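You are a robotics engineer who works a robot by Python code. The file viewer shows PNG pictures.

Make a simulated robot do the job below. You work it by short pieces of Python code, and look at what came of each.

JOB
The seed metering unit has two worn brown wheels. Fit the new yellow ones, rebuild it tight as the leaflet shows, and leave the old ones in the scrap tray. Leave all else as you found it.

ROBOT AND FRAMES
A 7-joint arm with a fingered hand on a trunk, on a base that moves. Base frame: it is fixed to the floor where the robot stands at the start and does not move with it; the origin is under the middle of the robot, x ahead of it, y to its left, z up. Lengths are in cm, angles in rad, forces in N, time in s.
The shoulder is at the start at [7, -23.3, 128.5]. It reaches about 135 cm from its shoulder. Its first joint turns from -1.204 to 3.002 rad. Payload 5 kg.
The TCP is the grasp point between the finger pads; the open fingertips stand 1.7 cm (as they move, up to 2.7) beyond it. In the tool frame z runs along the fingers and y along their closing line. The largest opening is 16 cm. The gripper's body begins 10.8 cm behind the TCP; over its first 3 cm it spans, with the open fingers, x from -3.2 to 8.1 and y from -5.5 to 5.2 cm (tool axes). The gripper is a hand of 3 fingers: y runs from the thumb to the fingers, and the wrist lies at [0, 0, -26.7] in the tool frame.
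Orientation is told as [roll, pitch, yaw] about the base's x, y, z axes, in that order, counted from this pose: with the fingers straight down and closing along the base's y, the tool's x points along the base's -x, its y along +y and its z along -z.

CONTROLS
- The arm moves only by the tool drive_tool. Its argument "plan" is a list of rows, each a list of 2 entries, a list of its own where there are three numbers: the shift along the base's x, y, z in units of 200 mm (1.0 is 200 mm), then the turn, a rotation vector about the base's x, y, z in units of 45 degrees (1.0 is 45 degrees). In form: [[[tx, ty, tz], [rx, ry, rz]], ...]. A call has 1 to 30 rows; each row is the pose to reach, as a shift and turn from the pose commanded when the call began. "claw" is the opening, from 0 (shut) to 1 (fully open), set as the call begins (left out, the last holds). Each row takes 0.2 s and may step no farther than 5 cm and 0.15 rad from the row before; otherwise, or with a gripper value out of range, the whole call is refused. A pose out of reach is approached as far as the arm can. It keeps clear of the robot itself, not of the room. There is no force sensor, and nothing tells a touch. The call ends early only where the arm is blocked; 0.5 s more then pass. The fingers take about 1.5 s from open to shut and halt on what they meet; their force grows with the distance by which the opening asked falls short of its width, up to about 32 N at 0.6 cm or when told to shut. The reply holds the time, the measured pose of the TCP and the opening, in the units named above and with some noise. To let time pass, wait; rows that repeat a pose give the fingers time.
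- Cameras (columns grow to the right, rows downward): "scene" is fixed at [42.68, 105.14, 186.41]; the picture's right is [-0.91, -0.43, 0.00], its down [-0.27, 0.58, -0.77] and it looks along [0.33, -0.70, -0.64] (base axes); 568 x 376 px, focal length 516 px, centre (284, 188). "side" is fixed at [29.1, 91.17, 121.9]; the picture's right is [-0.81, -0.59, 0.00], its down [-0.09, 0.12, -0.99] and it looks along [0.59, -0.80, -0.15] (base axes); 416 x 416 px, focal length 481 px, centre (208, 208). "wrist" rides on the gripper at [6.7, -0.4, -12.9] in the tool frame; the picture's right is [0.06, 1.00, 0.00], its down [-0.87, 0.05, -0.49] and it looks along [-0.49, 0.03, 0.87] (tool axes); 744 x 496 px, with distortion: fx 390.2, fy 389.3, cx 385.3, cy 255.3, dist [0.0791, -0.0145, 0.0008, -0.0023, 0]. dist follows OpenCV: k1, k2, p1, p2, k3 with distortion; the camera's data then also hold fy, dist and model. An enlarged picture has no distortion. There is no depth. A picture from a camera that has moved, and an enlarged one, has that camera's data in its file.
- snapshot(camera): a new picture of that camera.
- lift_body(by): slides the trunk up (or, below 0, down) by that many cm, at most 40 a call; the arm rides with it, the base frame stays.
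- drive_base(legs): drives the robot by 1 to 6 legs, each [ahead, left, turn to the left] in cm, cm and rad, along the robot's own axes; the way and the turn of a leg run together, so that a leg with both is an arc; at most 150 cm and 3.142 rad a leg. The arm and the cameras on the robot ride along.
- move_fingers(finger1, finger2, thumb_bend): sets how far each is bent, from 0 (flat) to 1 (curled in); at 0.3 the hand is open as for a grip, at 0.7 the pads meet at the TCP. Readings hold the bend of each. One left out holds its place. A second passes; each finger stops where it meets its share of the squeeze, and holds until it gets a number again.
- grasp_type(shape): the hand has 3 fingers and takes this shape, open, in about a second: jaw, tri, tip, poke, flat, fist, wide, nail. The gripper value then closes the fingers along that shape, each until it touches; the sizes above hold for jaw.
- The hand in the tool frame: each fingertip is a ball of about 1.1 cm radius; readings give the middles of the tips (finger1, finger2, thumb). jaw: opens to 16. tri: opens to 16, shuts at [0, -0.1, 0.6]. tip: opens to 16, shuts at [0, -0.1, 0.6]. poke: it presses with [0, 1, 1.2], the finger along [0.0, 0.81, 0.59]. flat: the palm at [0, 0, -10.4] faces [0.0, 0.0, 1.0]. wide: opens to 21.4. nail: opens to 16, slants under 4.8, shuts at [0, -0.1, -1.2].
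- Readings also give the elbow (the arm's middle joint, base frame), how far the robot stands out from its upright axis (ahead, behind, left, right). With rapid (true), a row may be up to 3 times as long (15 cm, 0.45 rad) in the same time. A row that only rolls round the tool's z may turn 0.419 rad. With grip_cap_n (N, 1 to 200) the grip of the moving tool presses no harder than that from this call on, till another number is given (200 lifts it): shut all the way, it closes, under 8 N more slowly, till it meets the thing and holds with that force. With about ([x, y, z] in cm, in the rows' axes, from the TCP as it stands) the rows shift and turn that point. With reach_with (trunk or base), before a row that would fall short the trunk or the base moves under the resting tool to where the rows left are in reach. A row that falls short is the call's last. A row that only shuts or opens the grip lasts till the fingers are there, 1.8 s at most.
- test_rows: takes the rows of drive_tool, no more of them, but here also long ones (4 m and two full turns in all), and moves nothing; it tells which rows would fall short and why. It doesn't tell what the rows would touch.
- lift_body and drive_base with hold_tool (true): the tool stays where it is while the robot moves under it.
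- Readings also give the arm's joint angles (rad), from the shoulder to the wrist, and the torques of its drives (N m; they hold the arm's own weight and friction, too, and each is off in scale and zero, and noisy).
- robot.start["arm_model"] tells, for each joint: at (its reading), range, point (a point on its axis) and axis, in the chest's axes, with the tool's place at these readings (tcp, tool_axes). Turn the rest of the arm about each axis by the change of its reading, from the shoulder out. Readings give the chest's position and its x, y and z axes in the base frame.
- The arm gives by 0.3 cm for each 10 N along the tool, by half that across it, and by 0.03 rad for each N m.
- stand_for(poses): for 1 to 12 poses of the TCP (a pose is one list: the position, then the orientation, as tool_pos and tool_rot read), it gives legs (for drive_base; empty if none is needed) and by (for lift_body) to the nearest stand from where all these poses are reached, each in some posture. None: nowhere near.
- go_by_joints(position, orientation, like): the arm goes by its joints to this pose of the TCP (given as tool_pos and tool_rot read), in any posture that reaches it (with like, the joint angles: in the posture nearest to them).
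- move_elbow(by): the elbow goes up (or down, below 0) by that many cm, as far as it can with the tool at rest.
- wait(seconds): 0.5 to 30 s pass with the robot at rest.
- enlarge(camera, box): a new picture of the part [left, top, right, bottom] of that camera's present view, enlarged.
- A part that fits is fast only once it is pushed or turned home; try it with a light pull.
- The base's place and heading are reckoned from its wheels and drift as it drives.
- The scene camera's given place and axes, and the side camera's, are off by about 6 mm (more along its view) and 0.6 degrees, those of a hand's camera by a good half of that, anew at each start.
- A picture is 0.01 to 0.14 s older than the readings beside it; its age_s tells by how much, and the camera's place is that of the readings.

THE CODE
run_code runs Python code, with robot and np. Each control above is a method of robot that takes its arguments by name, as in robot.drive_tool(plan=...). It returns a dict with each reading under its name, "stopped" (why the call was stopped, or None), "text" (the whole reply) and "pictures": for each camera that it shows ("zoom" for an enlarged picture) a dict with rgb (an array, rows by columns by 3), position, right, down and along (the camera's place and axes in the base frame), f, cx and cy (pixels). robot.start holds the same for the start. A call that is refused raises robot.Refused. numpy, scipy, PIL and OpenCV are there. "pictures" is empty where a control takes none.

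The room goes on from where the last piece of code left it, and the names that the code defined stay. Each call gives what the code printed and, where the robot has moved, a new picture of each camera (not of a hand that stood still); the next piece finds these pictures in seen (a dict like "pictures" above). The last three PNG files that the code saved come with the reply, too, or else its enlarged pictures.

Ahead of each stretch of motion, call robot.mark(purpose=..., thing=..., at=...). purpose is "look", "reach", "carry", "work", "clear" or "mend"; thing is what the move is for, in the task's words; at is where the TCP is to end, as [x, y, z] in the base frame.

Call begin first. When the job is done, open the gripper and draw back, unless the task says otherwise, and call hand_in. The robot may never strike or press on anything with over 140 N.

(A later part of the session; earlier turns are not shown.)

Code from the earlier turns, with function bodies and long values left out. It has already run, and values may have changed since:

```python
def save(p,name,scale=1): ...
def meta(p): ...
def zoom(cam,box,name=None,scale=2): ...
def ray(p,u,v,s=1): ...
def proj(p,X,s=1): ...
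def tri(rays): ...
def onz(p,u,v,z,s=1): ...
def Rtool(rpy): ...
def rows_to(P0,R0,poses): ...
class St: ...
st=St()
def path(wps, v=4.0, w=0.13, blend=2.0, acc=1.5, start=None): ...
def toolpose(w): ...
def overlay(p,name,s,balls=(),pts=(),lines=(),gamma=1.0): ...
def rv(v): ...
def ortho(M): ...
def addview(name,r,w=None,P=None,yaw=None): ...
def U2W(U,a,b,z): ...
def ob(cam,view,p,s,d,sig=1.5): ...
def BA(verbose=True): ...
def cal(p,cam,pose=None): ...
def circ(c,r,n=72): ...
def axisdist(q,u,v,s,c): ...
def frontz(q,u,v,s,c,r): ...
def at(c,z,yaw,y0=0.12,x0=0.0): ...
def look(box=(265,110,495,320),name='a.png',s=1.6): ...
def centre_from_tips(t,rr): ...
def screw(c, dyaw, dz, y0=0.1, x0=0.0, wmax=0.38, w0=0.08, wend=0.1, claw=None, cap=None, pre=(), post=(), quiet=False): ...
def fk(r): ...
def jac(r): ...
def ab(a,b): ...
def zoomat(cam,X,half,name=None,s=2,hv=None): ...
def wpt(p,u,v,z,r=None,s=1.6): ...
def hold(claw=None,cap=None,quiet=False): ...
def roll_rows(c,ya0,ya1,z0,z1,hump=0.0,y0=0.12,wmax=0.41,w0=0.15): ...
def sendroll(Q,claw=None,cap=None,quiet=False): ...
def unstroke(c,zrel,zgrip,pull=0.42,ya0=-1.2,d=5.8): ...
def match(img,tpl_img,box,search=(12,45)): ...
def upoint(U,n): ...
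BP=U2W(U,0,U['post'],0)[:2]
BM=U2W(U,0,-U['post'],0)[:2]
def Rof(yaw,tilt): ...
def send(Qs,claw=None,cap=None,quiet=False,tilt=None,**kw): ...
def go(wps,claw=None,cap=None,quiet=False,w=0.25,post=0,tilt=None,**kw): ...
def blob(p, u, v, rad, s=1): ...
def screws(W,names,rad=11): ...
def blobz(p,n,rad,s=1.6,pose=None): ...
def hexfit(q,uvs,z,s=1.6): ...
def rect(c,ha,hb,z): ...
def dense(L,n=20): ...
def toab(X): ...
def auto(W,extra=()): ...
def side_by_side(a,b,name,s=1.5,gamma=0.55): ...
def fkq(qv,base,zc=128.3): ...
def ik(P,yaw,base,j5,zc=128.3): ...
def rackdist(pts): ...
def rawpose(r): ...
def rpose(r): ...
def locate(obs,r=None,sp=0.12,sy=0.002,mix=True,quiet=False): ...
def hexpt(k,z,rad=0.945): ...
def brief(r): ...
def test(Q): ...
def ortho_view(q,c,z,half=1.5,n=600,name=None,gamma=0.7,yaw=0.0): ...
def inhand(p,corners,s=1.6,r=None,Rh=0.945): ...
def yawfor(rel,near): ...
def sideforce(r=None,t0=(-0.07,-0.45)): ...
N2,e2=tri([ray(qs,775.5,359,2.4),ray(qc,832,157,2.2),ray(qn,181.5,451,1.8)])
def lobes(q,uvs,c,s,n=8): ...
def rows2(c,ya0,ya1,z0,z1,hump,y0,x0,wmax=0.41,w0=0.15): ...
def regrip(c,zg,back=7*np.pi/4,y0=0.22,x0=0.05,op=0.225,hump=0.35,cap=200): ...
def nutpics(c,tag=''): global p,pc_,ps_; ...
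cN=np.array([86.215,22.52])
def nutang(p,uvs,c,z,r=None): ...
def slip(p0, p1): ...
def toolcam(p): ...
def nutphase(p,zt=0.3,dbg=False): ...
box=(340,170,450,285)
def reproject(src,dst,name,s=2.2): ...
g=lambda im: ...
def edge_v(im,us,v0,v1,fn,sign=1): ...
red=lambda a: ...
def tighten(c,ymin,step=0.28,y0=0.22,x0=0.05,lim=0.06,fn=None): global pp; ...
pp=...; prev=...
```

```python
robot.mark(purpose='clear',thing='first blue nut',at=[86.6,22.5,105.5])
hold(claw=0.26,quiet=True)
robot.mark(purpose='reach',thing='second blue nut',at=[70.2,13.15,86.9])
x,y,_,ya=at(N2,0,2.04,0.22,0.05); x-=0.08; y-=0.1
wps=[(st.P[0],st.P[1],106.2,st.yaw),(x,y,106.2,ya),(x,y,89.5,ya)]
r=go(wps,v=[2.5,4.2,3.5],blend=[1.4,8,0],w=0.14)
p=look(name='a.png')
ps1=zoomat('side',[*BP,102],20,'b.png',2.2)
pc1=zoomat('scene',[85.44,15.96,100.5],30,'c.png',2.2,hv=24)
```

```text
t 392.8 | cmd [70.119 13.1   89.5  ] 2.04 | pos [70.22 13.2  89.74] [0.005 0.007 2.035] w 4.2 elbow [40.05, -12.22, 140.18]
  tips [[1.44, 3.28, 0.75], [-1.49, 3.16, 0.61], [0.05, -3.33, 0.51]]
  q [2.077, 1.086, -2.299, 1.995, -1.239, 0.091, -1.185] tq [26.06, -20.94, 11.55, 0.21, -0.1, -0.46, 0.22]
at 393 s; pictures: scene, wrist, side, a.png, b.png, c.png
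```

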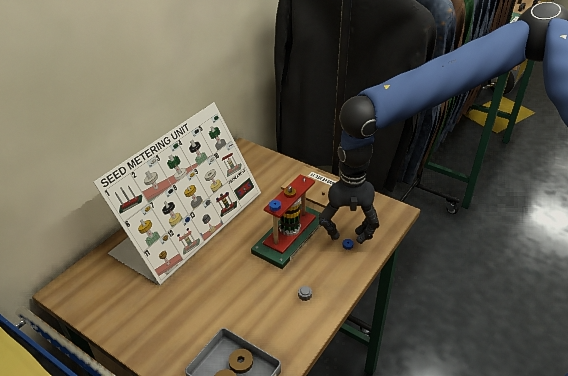

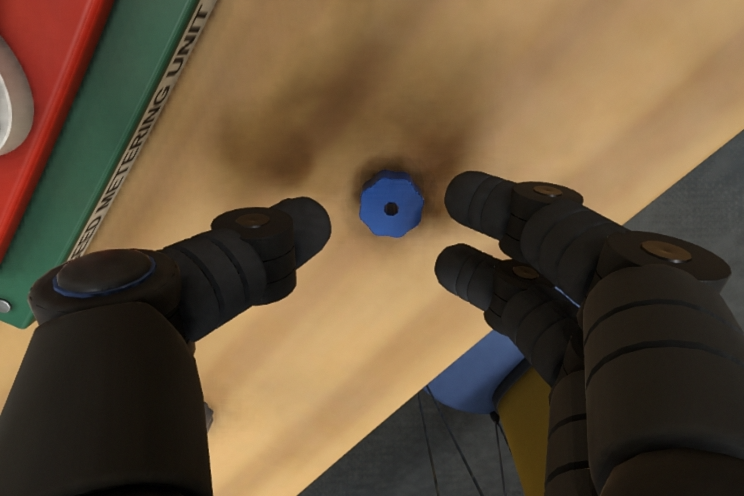

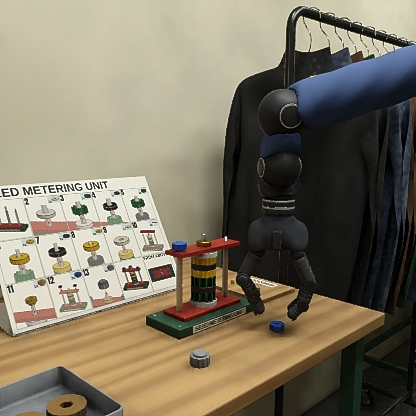

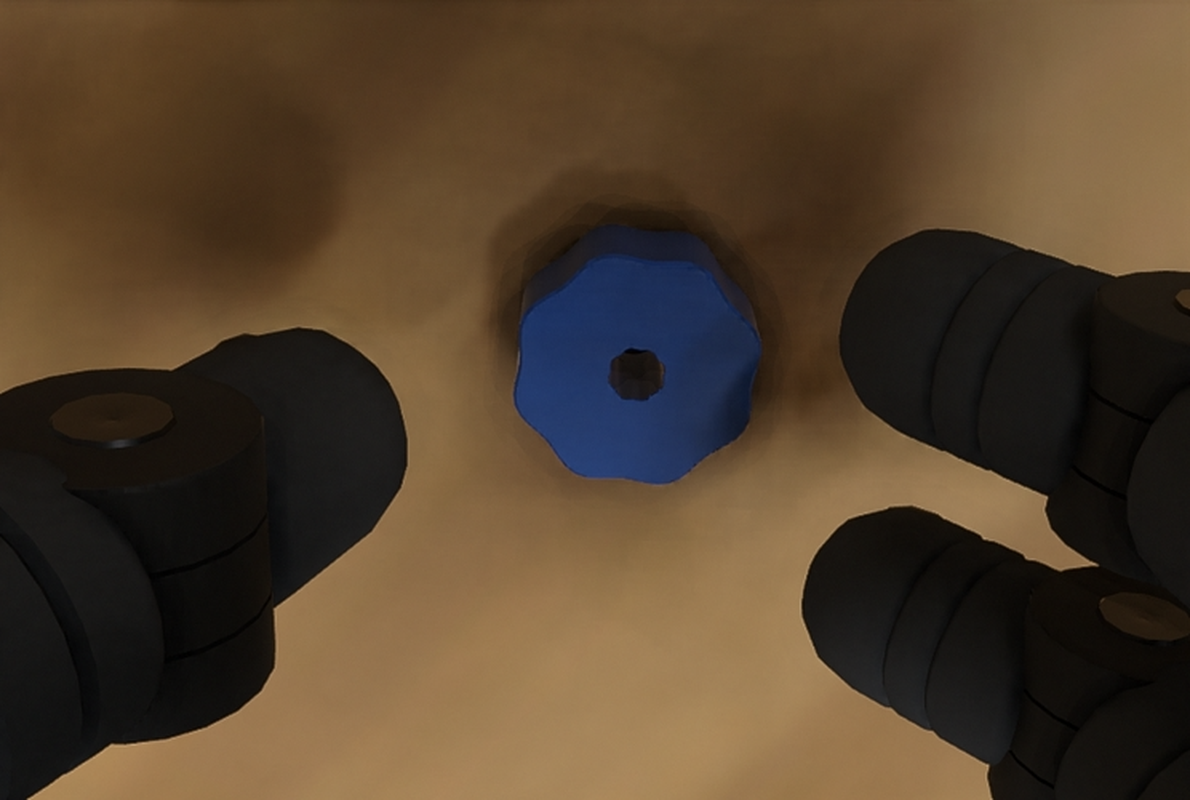

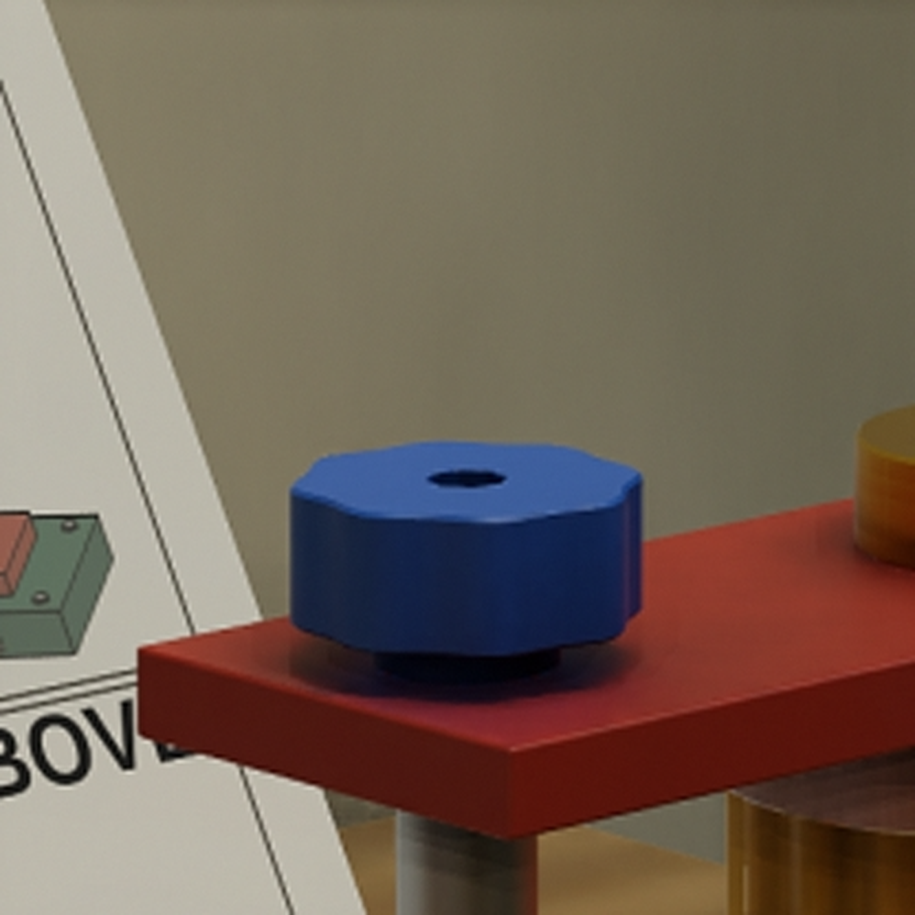

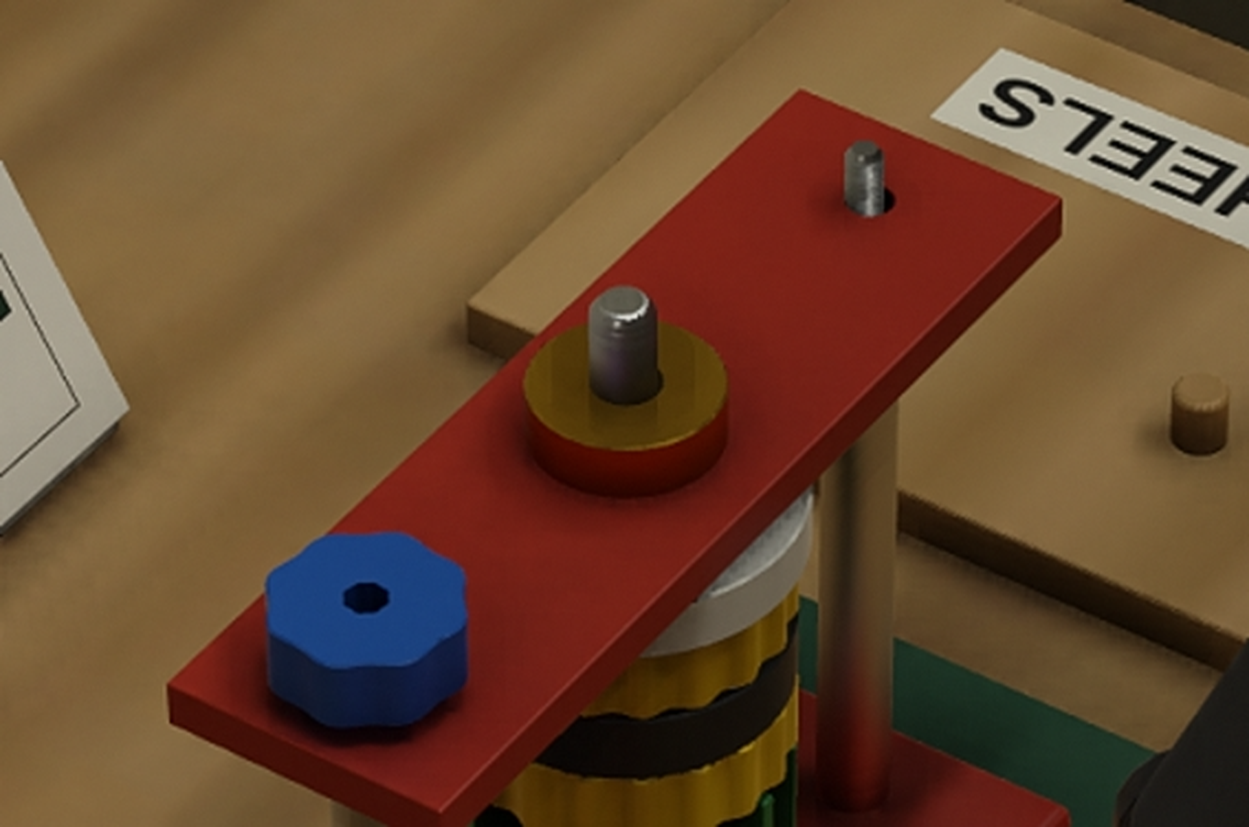

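```python
pw=seen['wrist']
P,R=locate([(p,1.6,N2,636,375,2),(pw,1,'s-+',3,306,3)],sp=0.2)
l,off=nutang(p,[(607,255),(695,265),(758,345),(742,432),(664,484),(573,472),(515,400),(527,315)],N2,86.68); print(l,off,R.T@(N2-P))
ya=st.yaw+off
tgt=np.array(at(N2,86.88,ya,0.22,0.05))[:3]; d=tgt-P; print(d)
assert np.abs(d[:2]).max()<0.5
x,y=st.P[:2]+0.8*d[:2]; z=st.P[2]+d[2]+0.05
r=go([(x,y,88.4,ya),(x,y,z,ya)],v=[0.9,0.8],blend=[0.4,0],w=0.12)
p=look(name='a.png')
ps_=zoomat('side',N2,26,'b.png',2)
```

```text
located [70.257 13.082 89.752] drot [ 0. -0. -0.] sd [0.03  0.038 0.086 0.002] res [ 0.2  0.  -1.2  0.2]
-0.0036988505236595 -0.07520344203003893 [-0.101  0.206  3.068]
[-0.048  0.104 -2.872]
t 394.9 | cmd [70.08  13.183 86.678] 1.965 | pos [70.33 13.39 86.87] [0.    0.    1.966] w 4.2 elbow [40.11, -12.5, 138.0]
  tips [[1.44, 3.28, 0.75], [-1.49, 3.16, 0.61], [0.05, -3.33, 0.51]]
  q [1.986, 1.093, -2.253, 1.976, -1.216, 0.047, -1.129] tq [25.79, -19.08, 11.63, -0.05, 0.0, -0.55, 0.08]
at 395 s; pictures: scene, wrist, side, a.png, b.png
```

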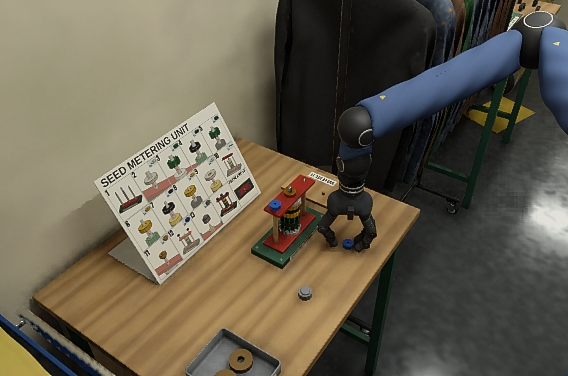

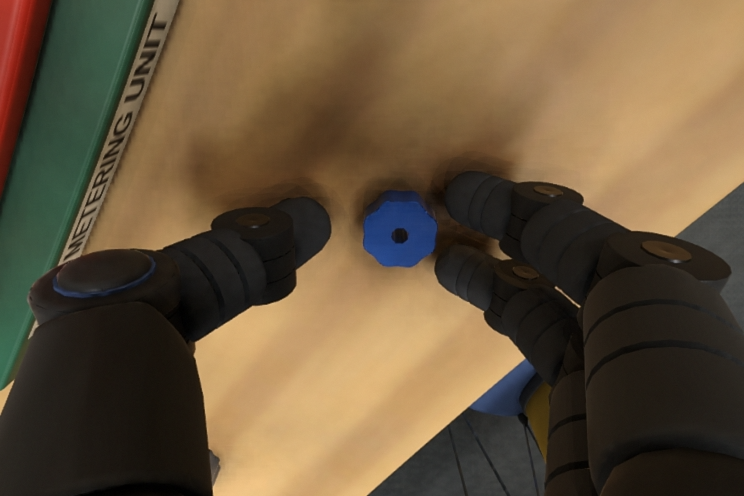

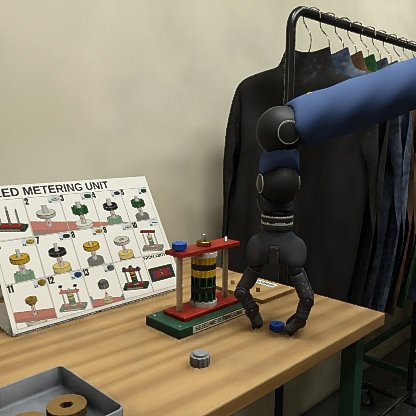

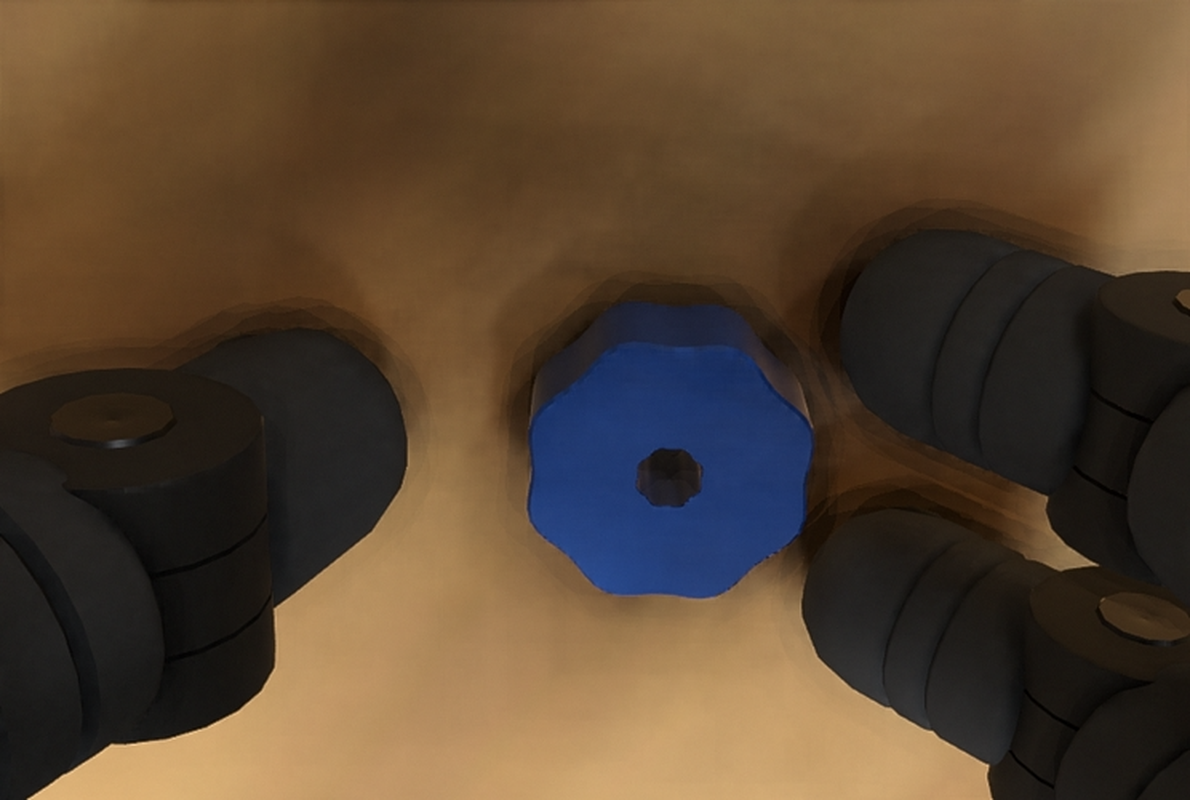

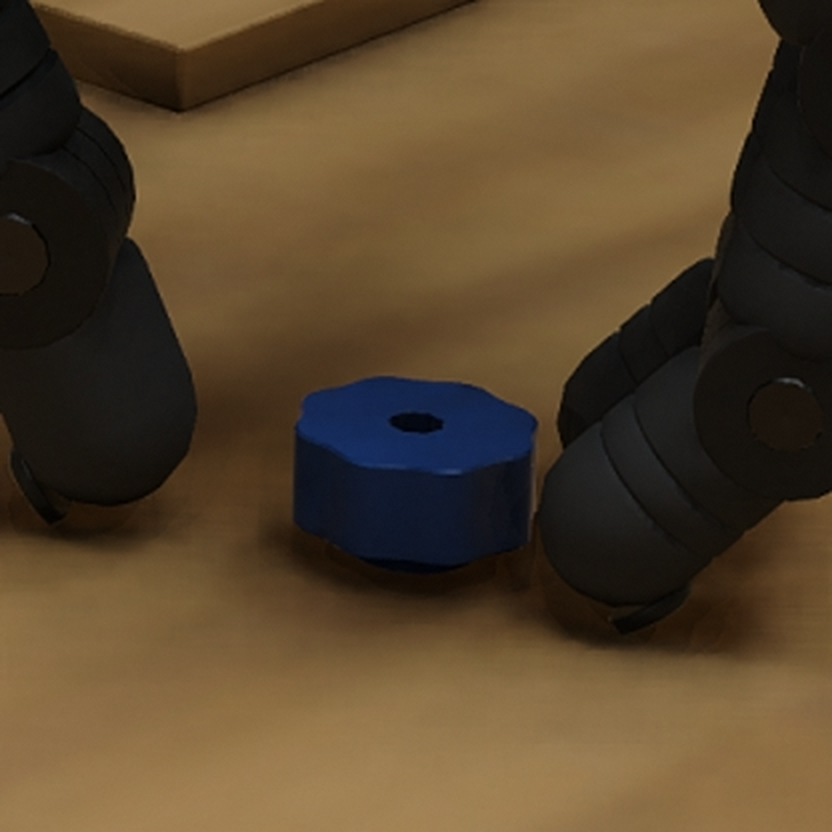

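```python
r=send([(st.P[0]-0.18,st.P[1]-0.08,st.P[2],st.yaw)],quiet=True); print(nutphase(look(box,'g.png',1.2),zt=0.2))
r=hold(claw=0.0,cap=20); print(centre_from_tips(r['fingertips'],2.5), sideforce())
robot.mark(purpose='carry',thing='second blue nut',at=[84.44,9.55,102.45])
p=look(name='a.png'); print(nutphase(p,zt=0.2))
ps_=zoomat('side',N2,26,'b.png',2)
```

```text
(-0.011, 0.056, array([0.03, 0.23]))
t 396.2 | cmd [69.9   13.103 86.678] 1.965 | pos [70.19 13.24 86.86] [-0.004  0.     1.966] w 2.88 elbow [40.11, -13.0, 138.1]
  tips [[1.57, 2.47, 0.48], [-1.58, 2.62, 0.57], [0.01, -2.49, 0.52]]
  q [1.988, 1.1, -2.251, 1.983, -1.216, 0.042, -1.129] tq [25.59, -17.98, 11.17, 0.42, -0.21, -0.47, 0.11]
[-0.113  0.274  2.767] [-0.202 -0.34 ]
(-0.012, 0.056, array([0.06, 0.24]))
at 396 s; pictures: scene, wrist, side, g.png, a.png, b.png
```

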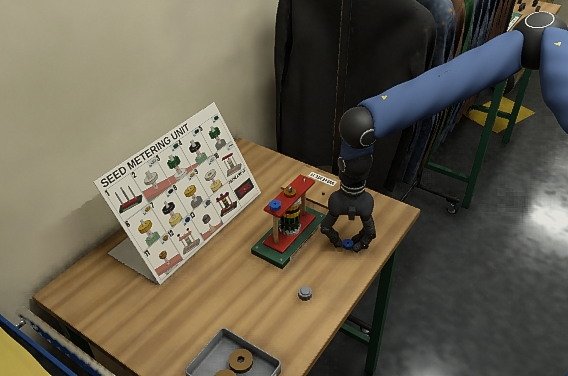

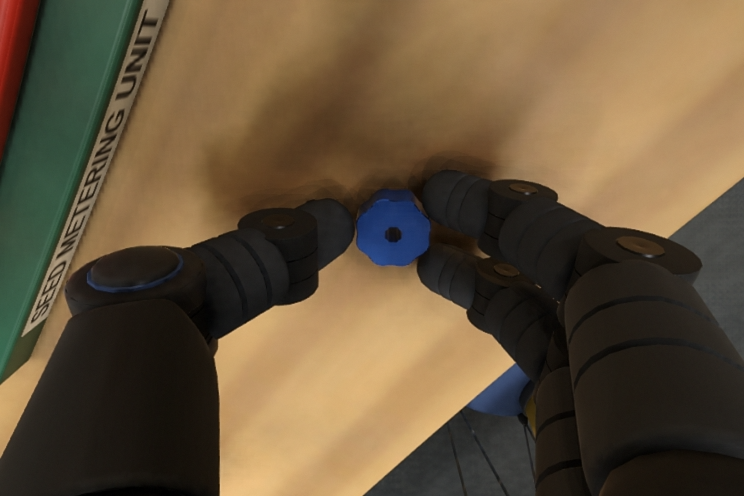

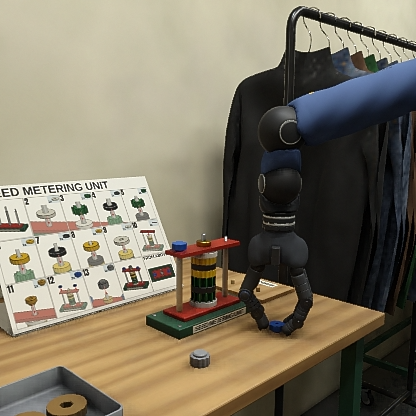

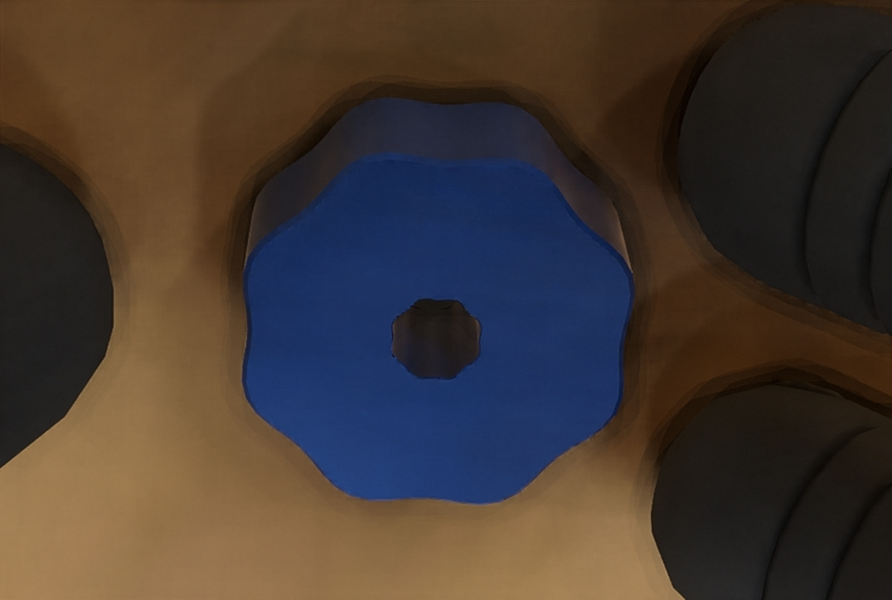

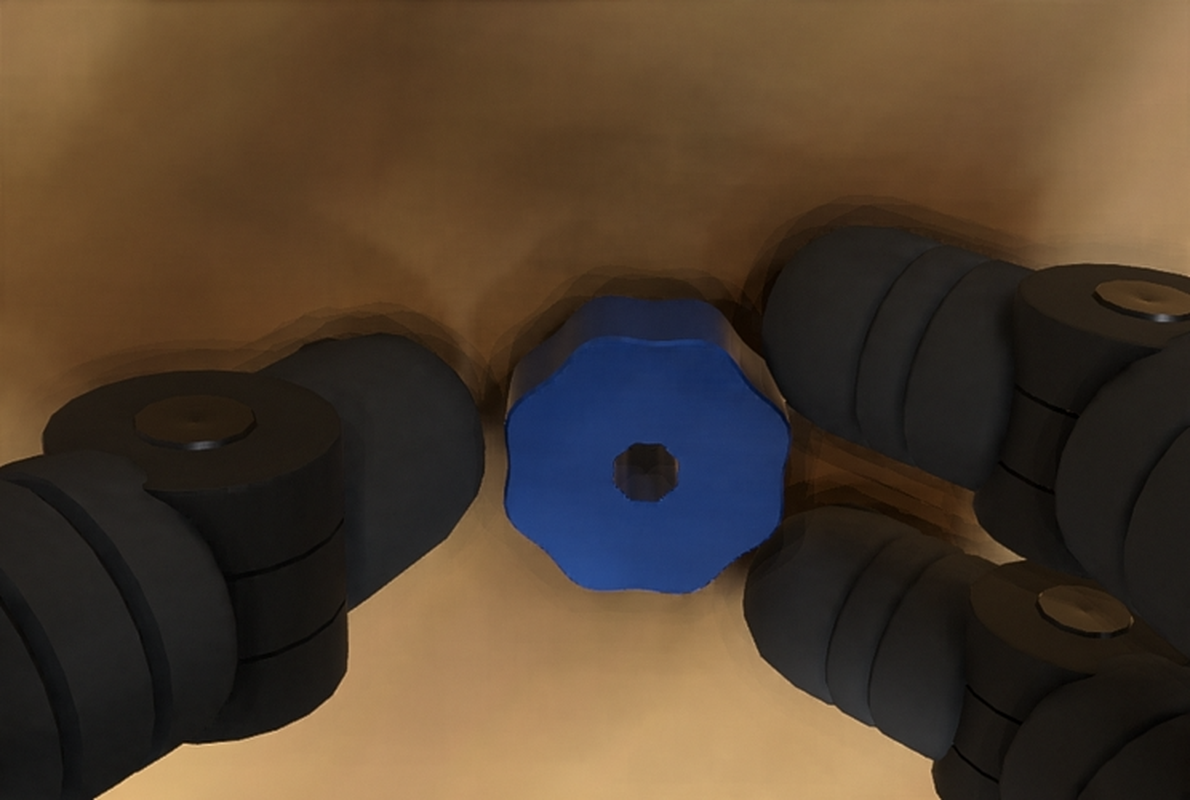

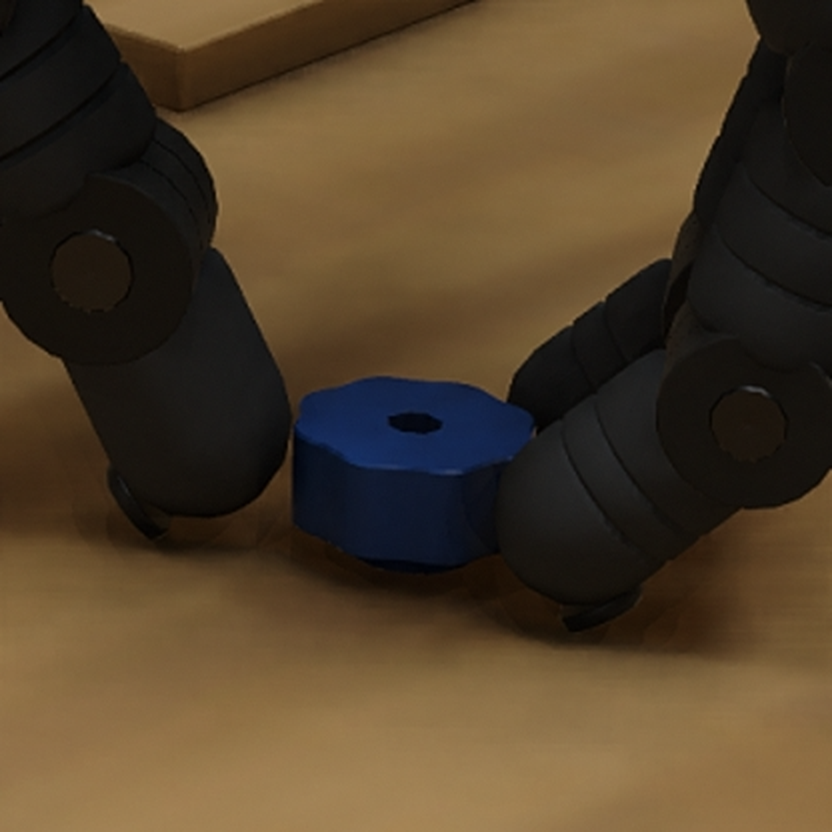

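```python
print(st.last['text'][:300])
r=hold(claw=0.0,cap=20); print(centre_from_tips(r['fingertips'],2.5), sideforce())
p=look(name='a.png'); print(nutphase(p,zt=0.2))
ps_=zoomat('side',N2,26,'b.png',2)
```

```text
time: 396.2
tool_pos: [70.78, 13.11, 86.86]
tool_rot: [-0.004, 0.0, 1.97]
width: 2.88
shape: jaw
bend: [0.63, 0.62, 0.63]
fingertips: [[1.57, 2.47, 0.48], [-1.58, 2.62, 0.57], [0.01, -2.49, 0.52]]
joint angles: [1.988, 1.1, -2.251, 1.983, -1.216, 0.042, -1.129]
joint torques: [25.59, -17.98, 11.17, 
t 397.1 | cmd [69.9   13.103 86.678] 1.965 | pos [70.15 13.21 86.84] [-0.001  0.     1.967] w 2.12 elbow [40.13, -12.79, 137.88]
  tips [[1.51, 2.06, 0.59], [-1.5, 2.2, 0.63], [-0.03, -2.06, 0.42]]
  q [1.988, 1.098, -2.253, 1.981, -1.218, 0.044, -1.127] tq [25.81, -18.73, 11.78, 0.3, -0.03, -0.55, 0.12]
[-0.08   0.306  2.367] [ 0.354 -0.167]
(-0.048, 0.058, array([0.02, 0.35]))
at 397 s; pictures: scene, wrist, side, a.png, b.png
```

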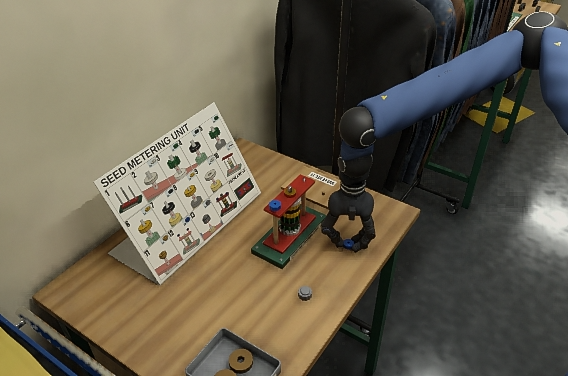

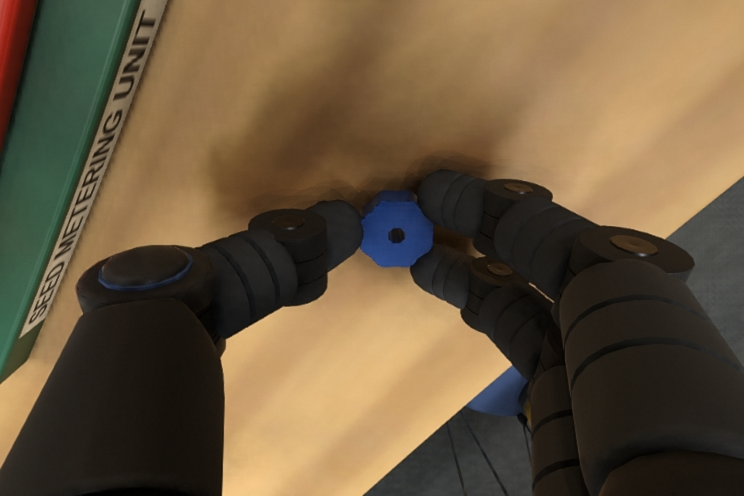

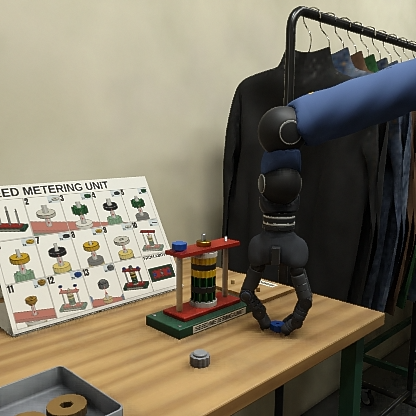

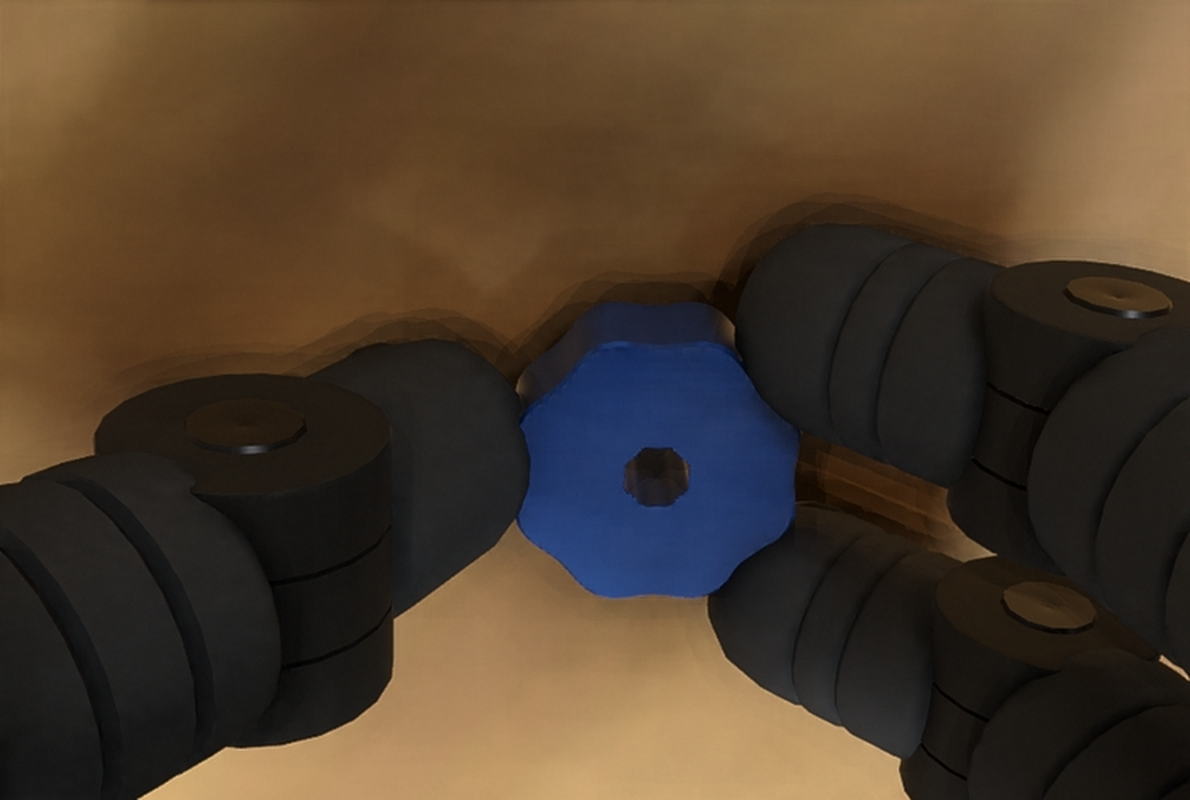

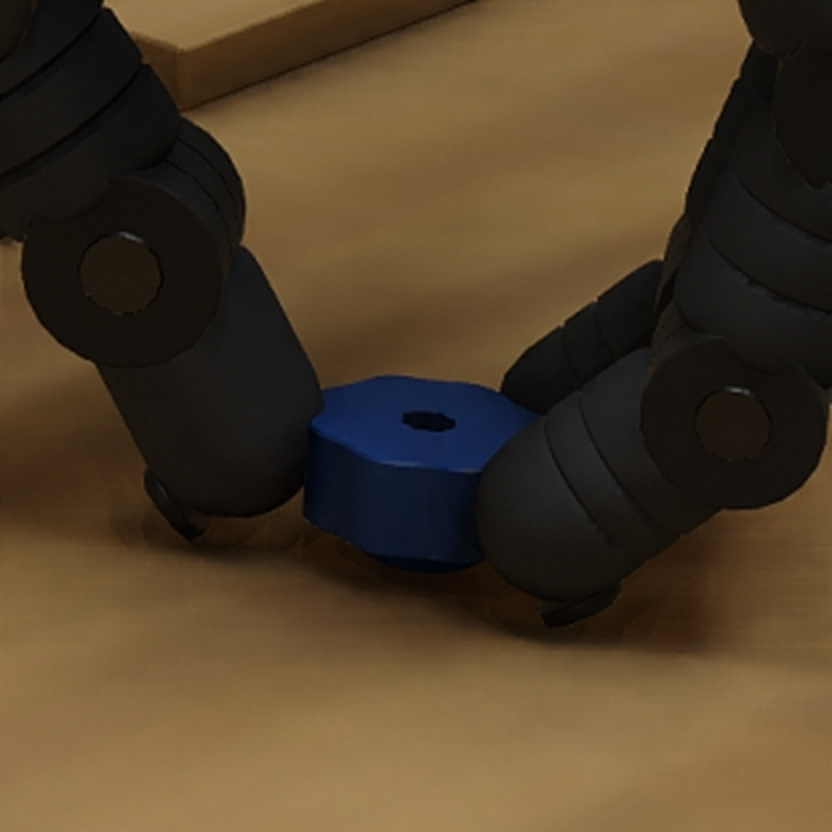

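```python
ya=2.0
x,y,_,_=at(BM,0,ya,y0=0.32,x0=0.03); x-=0.15; y+=0.12
wps=[(st.P[0],st.P[1],89.5,st.yaw),(st.P[0]+0.3,st.P[1],105.8,ya),(x,y,105.8,ya),(x,y,103.4,ya)]
r=go(wps,v=[2,4,4,1.2],blend=[1.0,6,1.2,0],w=0.14)
p=look(name='a.png')
ps_=zoomat('side',[*BM,102],20,'b.png',2.2)
pc_=zoomat('scene',[*BM,102],21,'c.png',2,hv=16)
```

```text
t 400.1 | cmd [ 84.566   9.832 103.4  ] 2.0 | pos [ 84.73  10.08 103.8 ] [0.003 0.004 2.   ] w 2.02 elbow [45.46, -5.61, 148.04]
  tips [[1.51, 2.06, 0.59], [-1.42, 2.05, 0.69], [0.04, -1.92, 0.42]]
  q [2.185, 0.883, -2.304, 1.609, -1.326, 0.356, -1.36] tq [32.27, -23.17, 12.19, -2.59, -0.16, -0.44, 0.11]
at 400 s; pictures: scene, wrist, side, a.png, b.png, c.png
```

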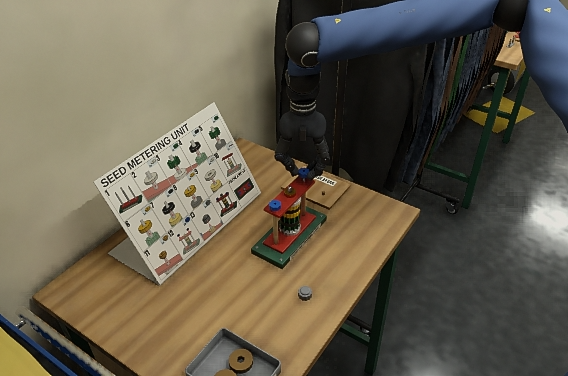

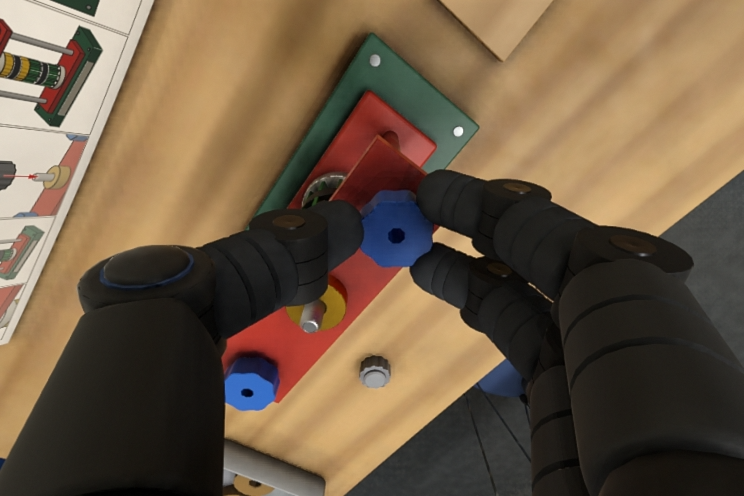

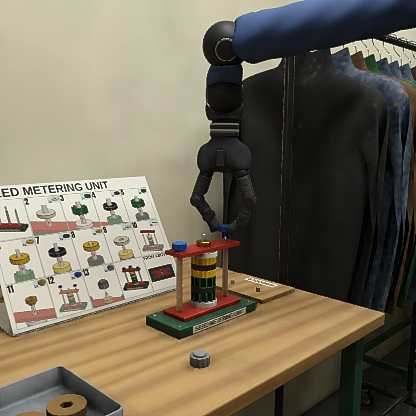

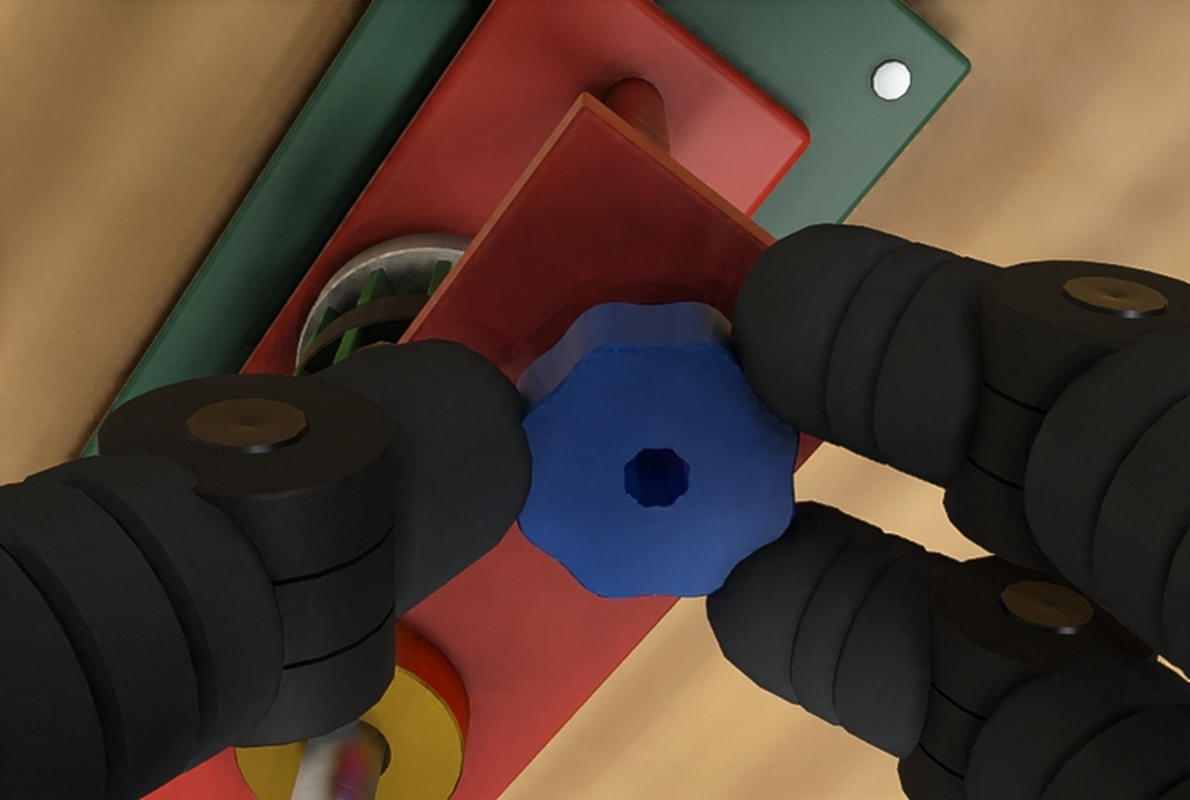

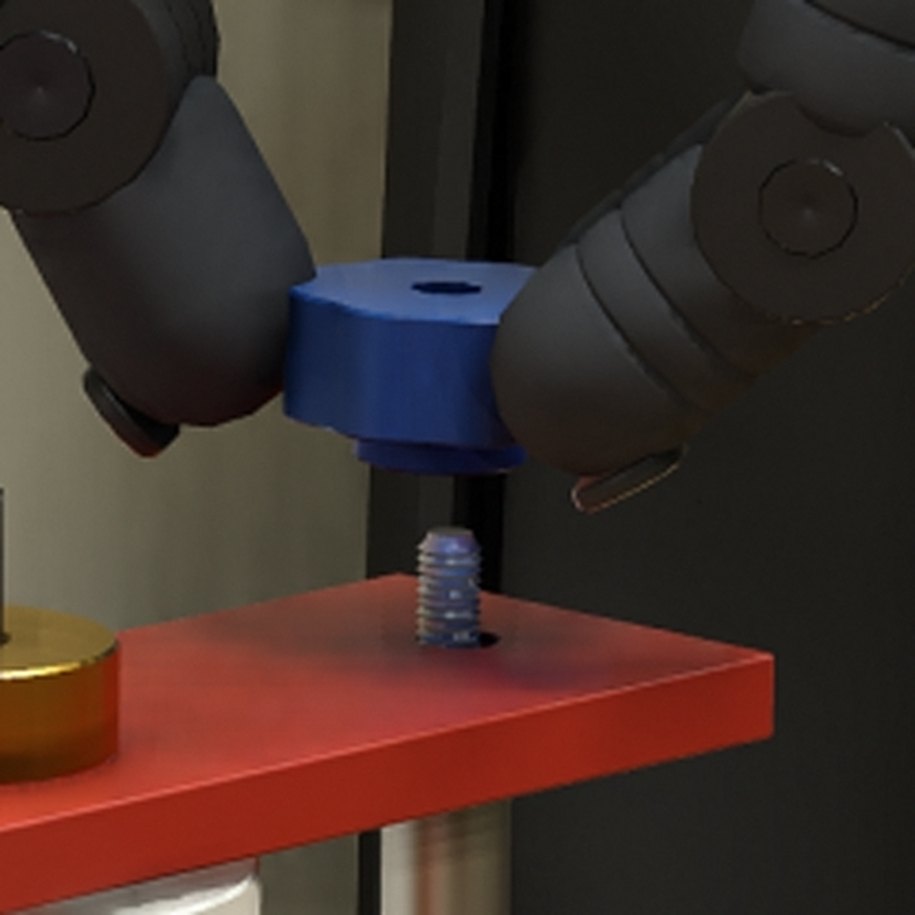

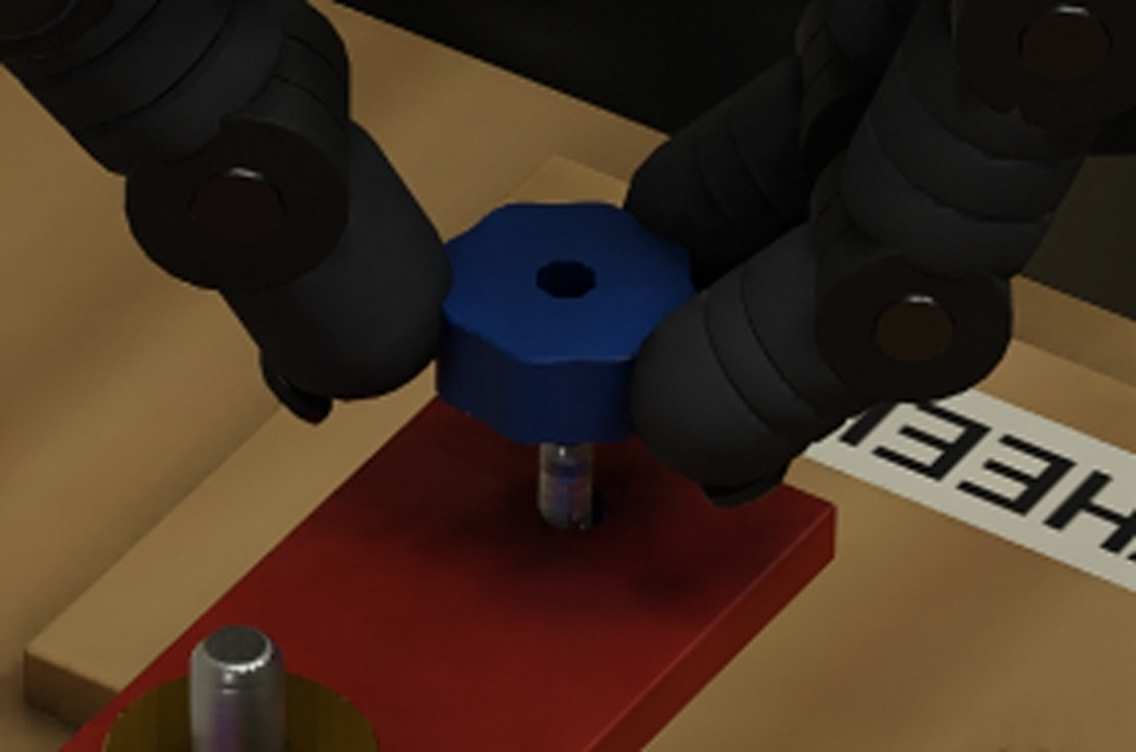

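```python
qs,qc=cal(ps_,'side'),cal(pc_,'scene')
Xn,e=tri([ray(qs,447,288,2.2),ray(qc,566,279,2)]); print(Xn,e,Xn[:2]-BM)
print(axisdist(qs,449.5,532,2.2,BM),axisdist(qc,566,490,2,BM),axisdist(qs,357,447,2.2,BM),axisdist(qs,528,452,2.2,BM))
pw=seen['wrist']
P,R=locate([(pw,1,'shaft',310.5,326.5,1),(p,1.6,'s--',891,80,2),(pw,1,'s+-',375.5,60.5,1),(pw,1,[86.422,22.39,101.79],247,392.5,1)])
X=onz(cal(p,'wrist',(P,R)),657,478,Xn[2],1.6); print(X,X[:2]-BM,R.T@(X-P))
```

```text
[ 84.402   9.715 103.511] [0.01, 0.01] [-0.035  0.164]
(0.004, 101.21) (-0.003, 100.43) (0.862, 101.99) (-0.705, 101.97)
located [ 84.724   9.885 103.684] drot [-0.     0.001 -0.   ] sd [0.03  0.041 0.051 0.002] res [-0.7 -0.4  0.6  0.1 -0.3 -0.3  0.   0.4]
[ 84.405   9.725 103.511] [-0.032  0.173] [0.012 0.356 0.175]
at 400 s; pictures: none, as the robot has not moved
```

```python
r=go([(st.P[0]-0.0,st.P[1]-0.14,st.P[2]-0.35,st.yaw)],v=0.3)
ps_=zoomat('side',[*BM,102],20,'b.png',2.2)
pc_=zoomat('scene',[*BM,102],21,'c.png',2,hv=16)
```

```text
t 400.8 | cmd [ 84.566   9.692 103.05 ] 2.0 | pos [ 84.71   9.8  103.31] [0.003 0.004 2.   ] w 2.02 elbow [45.62, -5.62, 148.0]
  tips [[1.51, 2.06, 0.59], [-1.42, 2.05, 0.69], [0.04, -1.92, 0.42]]
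  q [2.18, 0.887, -2.304, 1.611, -1.321, 0.351, -1.36] tq [32.81, -22.41, 11.8, -2.54, -0.09, -0.53, 0.1]
at 401 s; pictures: scene, wrist, side, b.png, c.png
```

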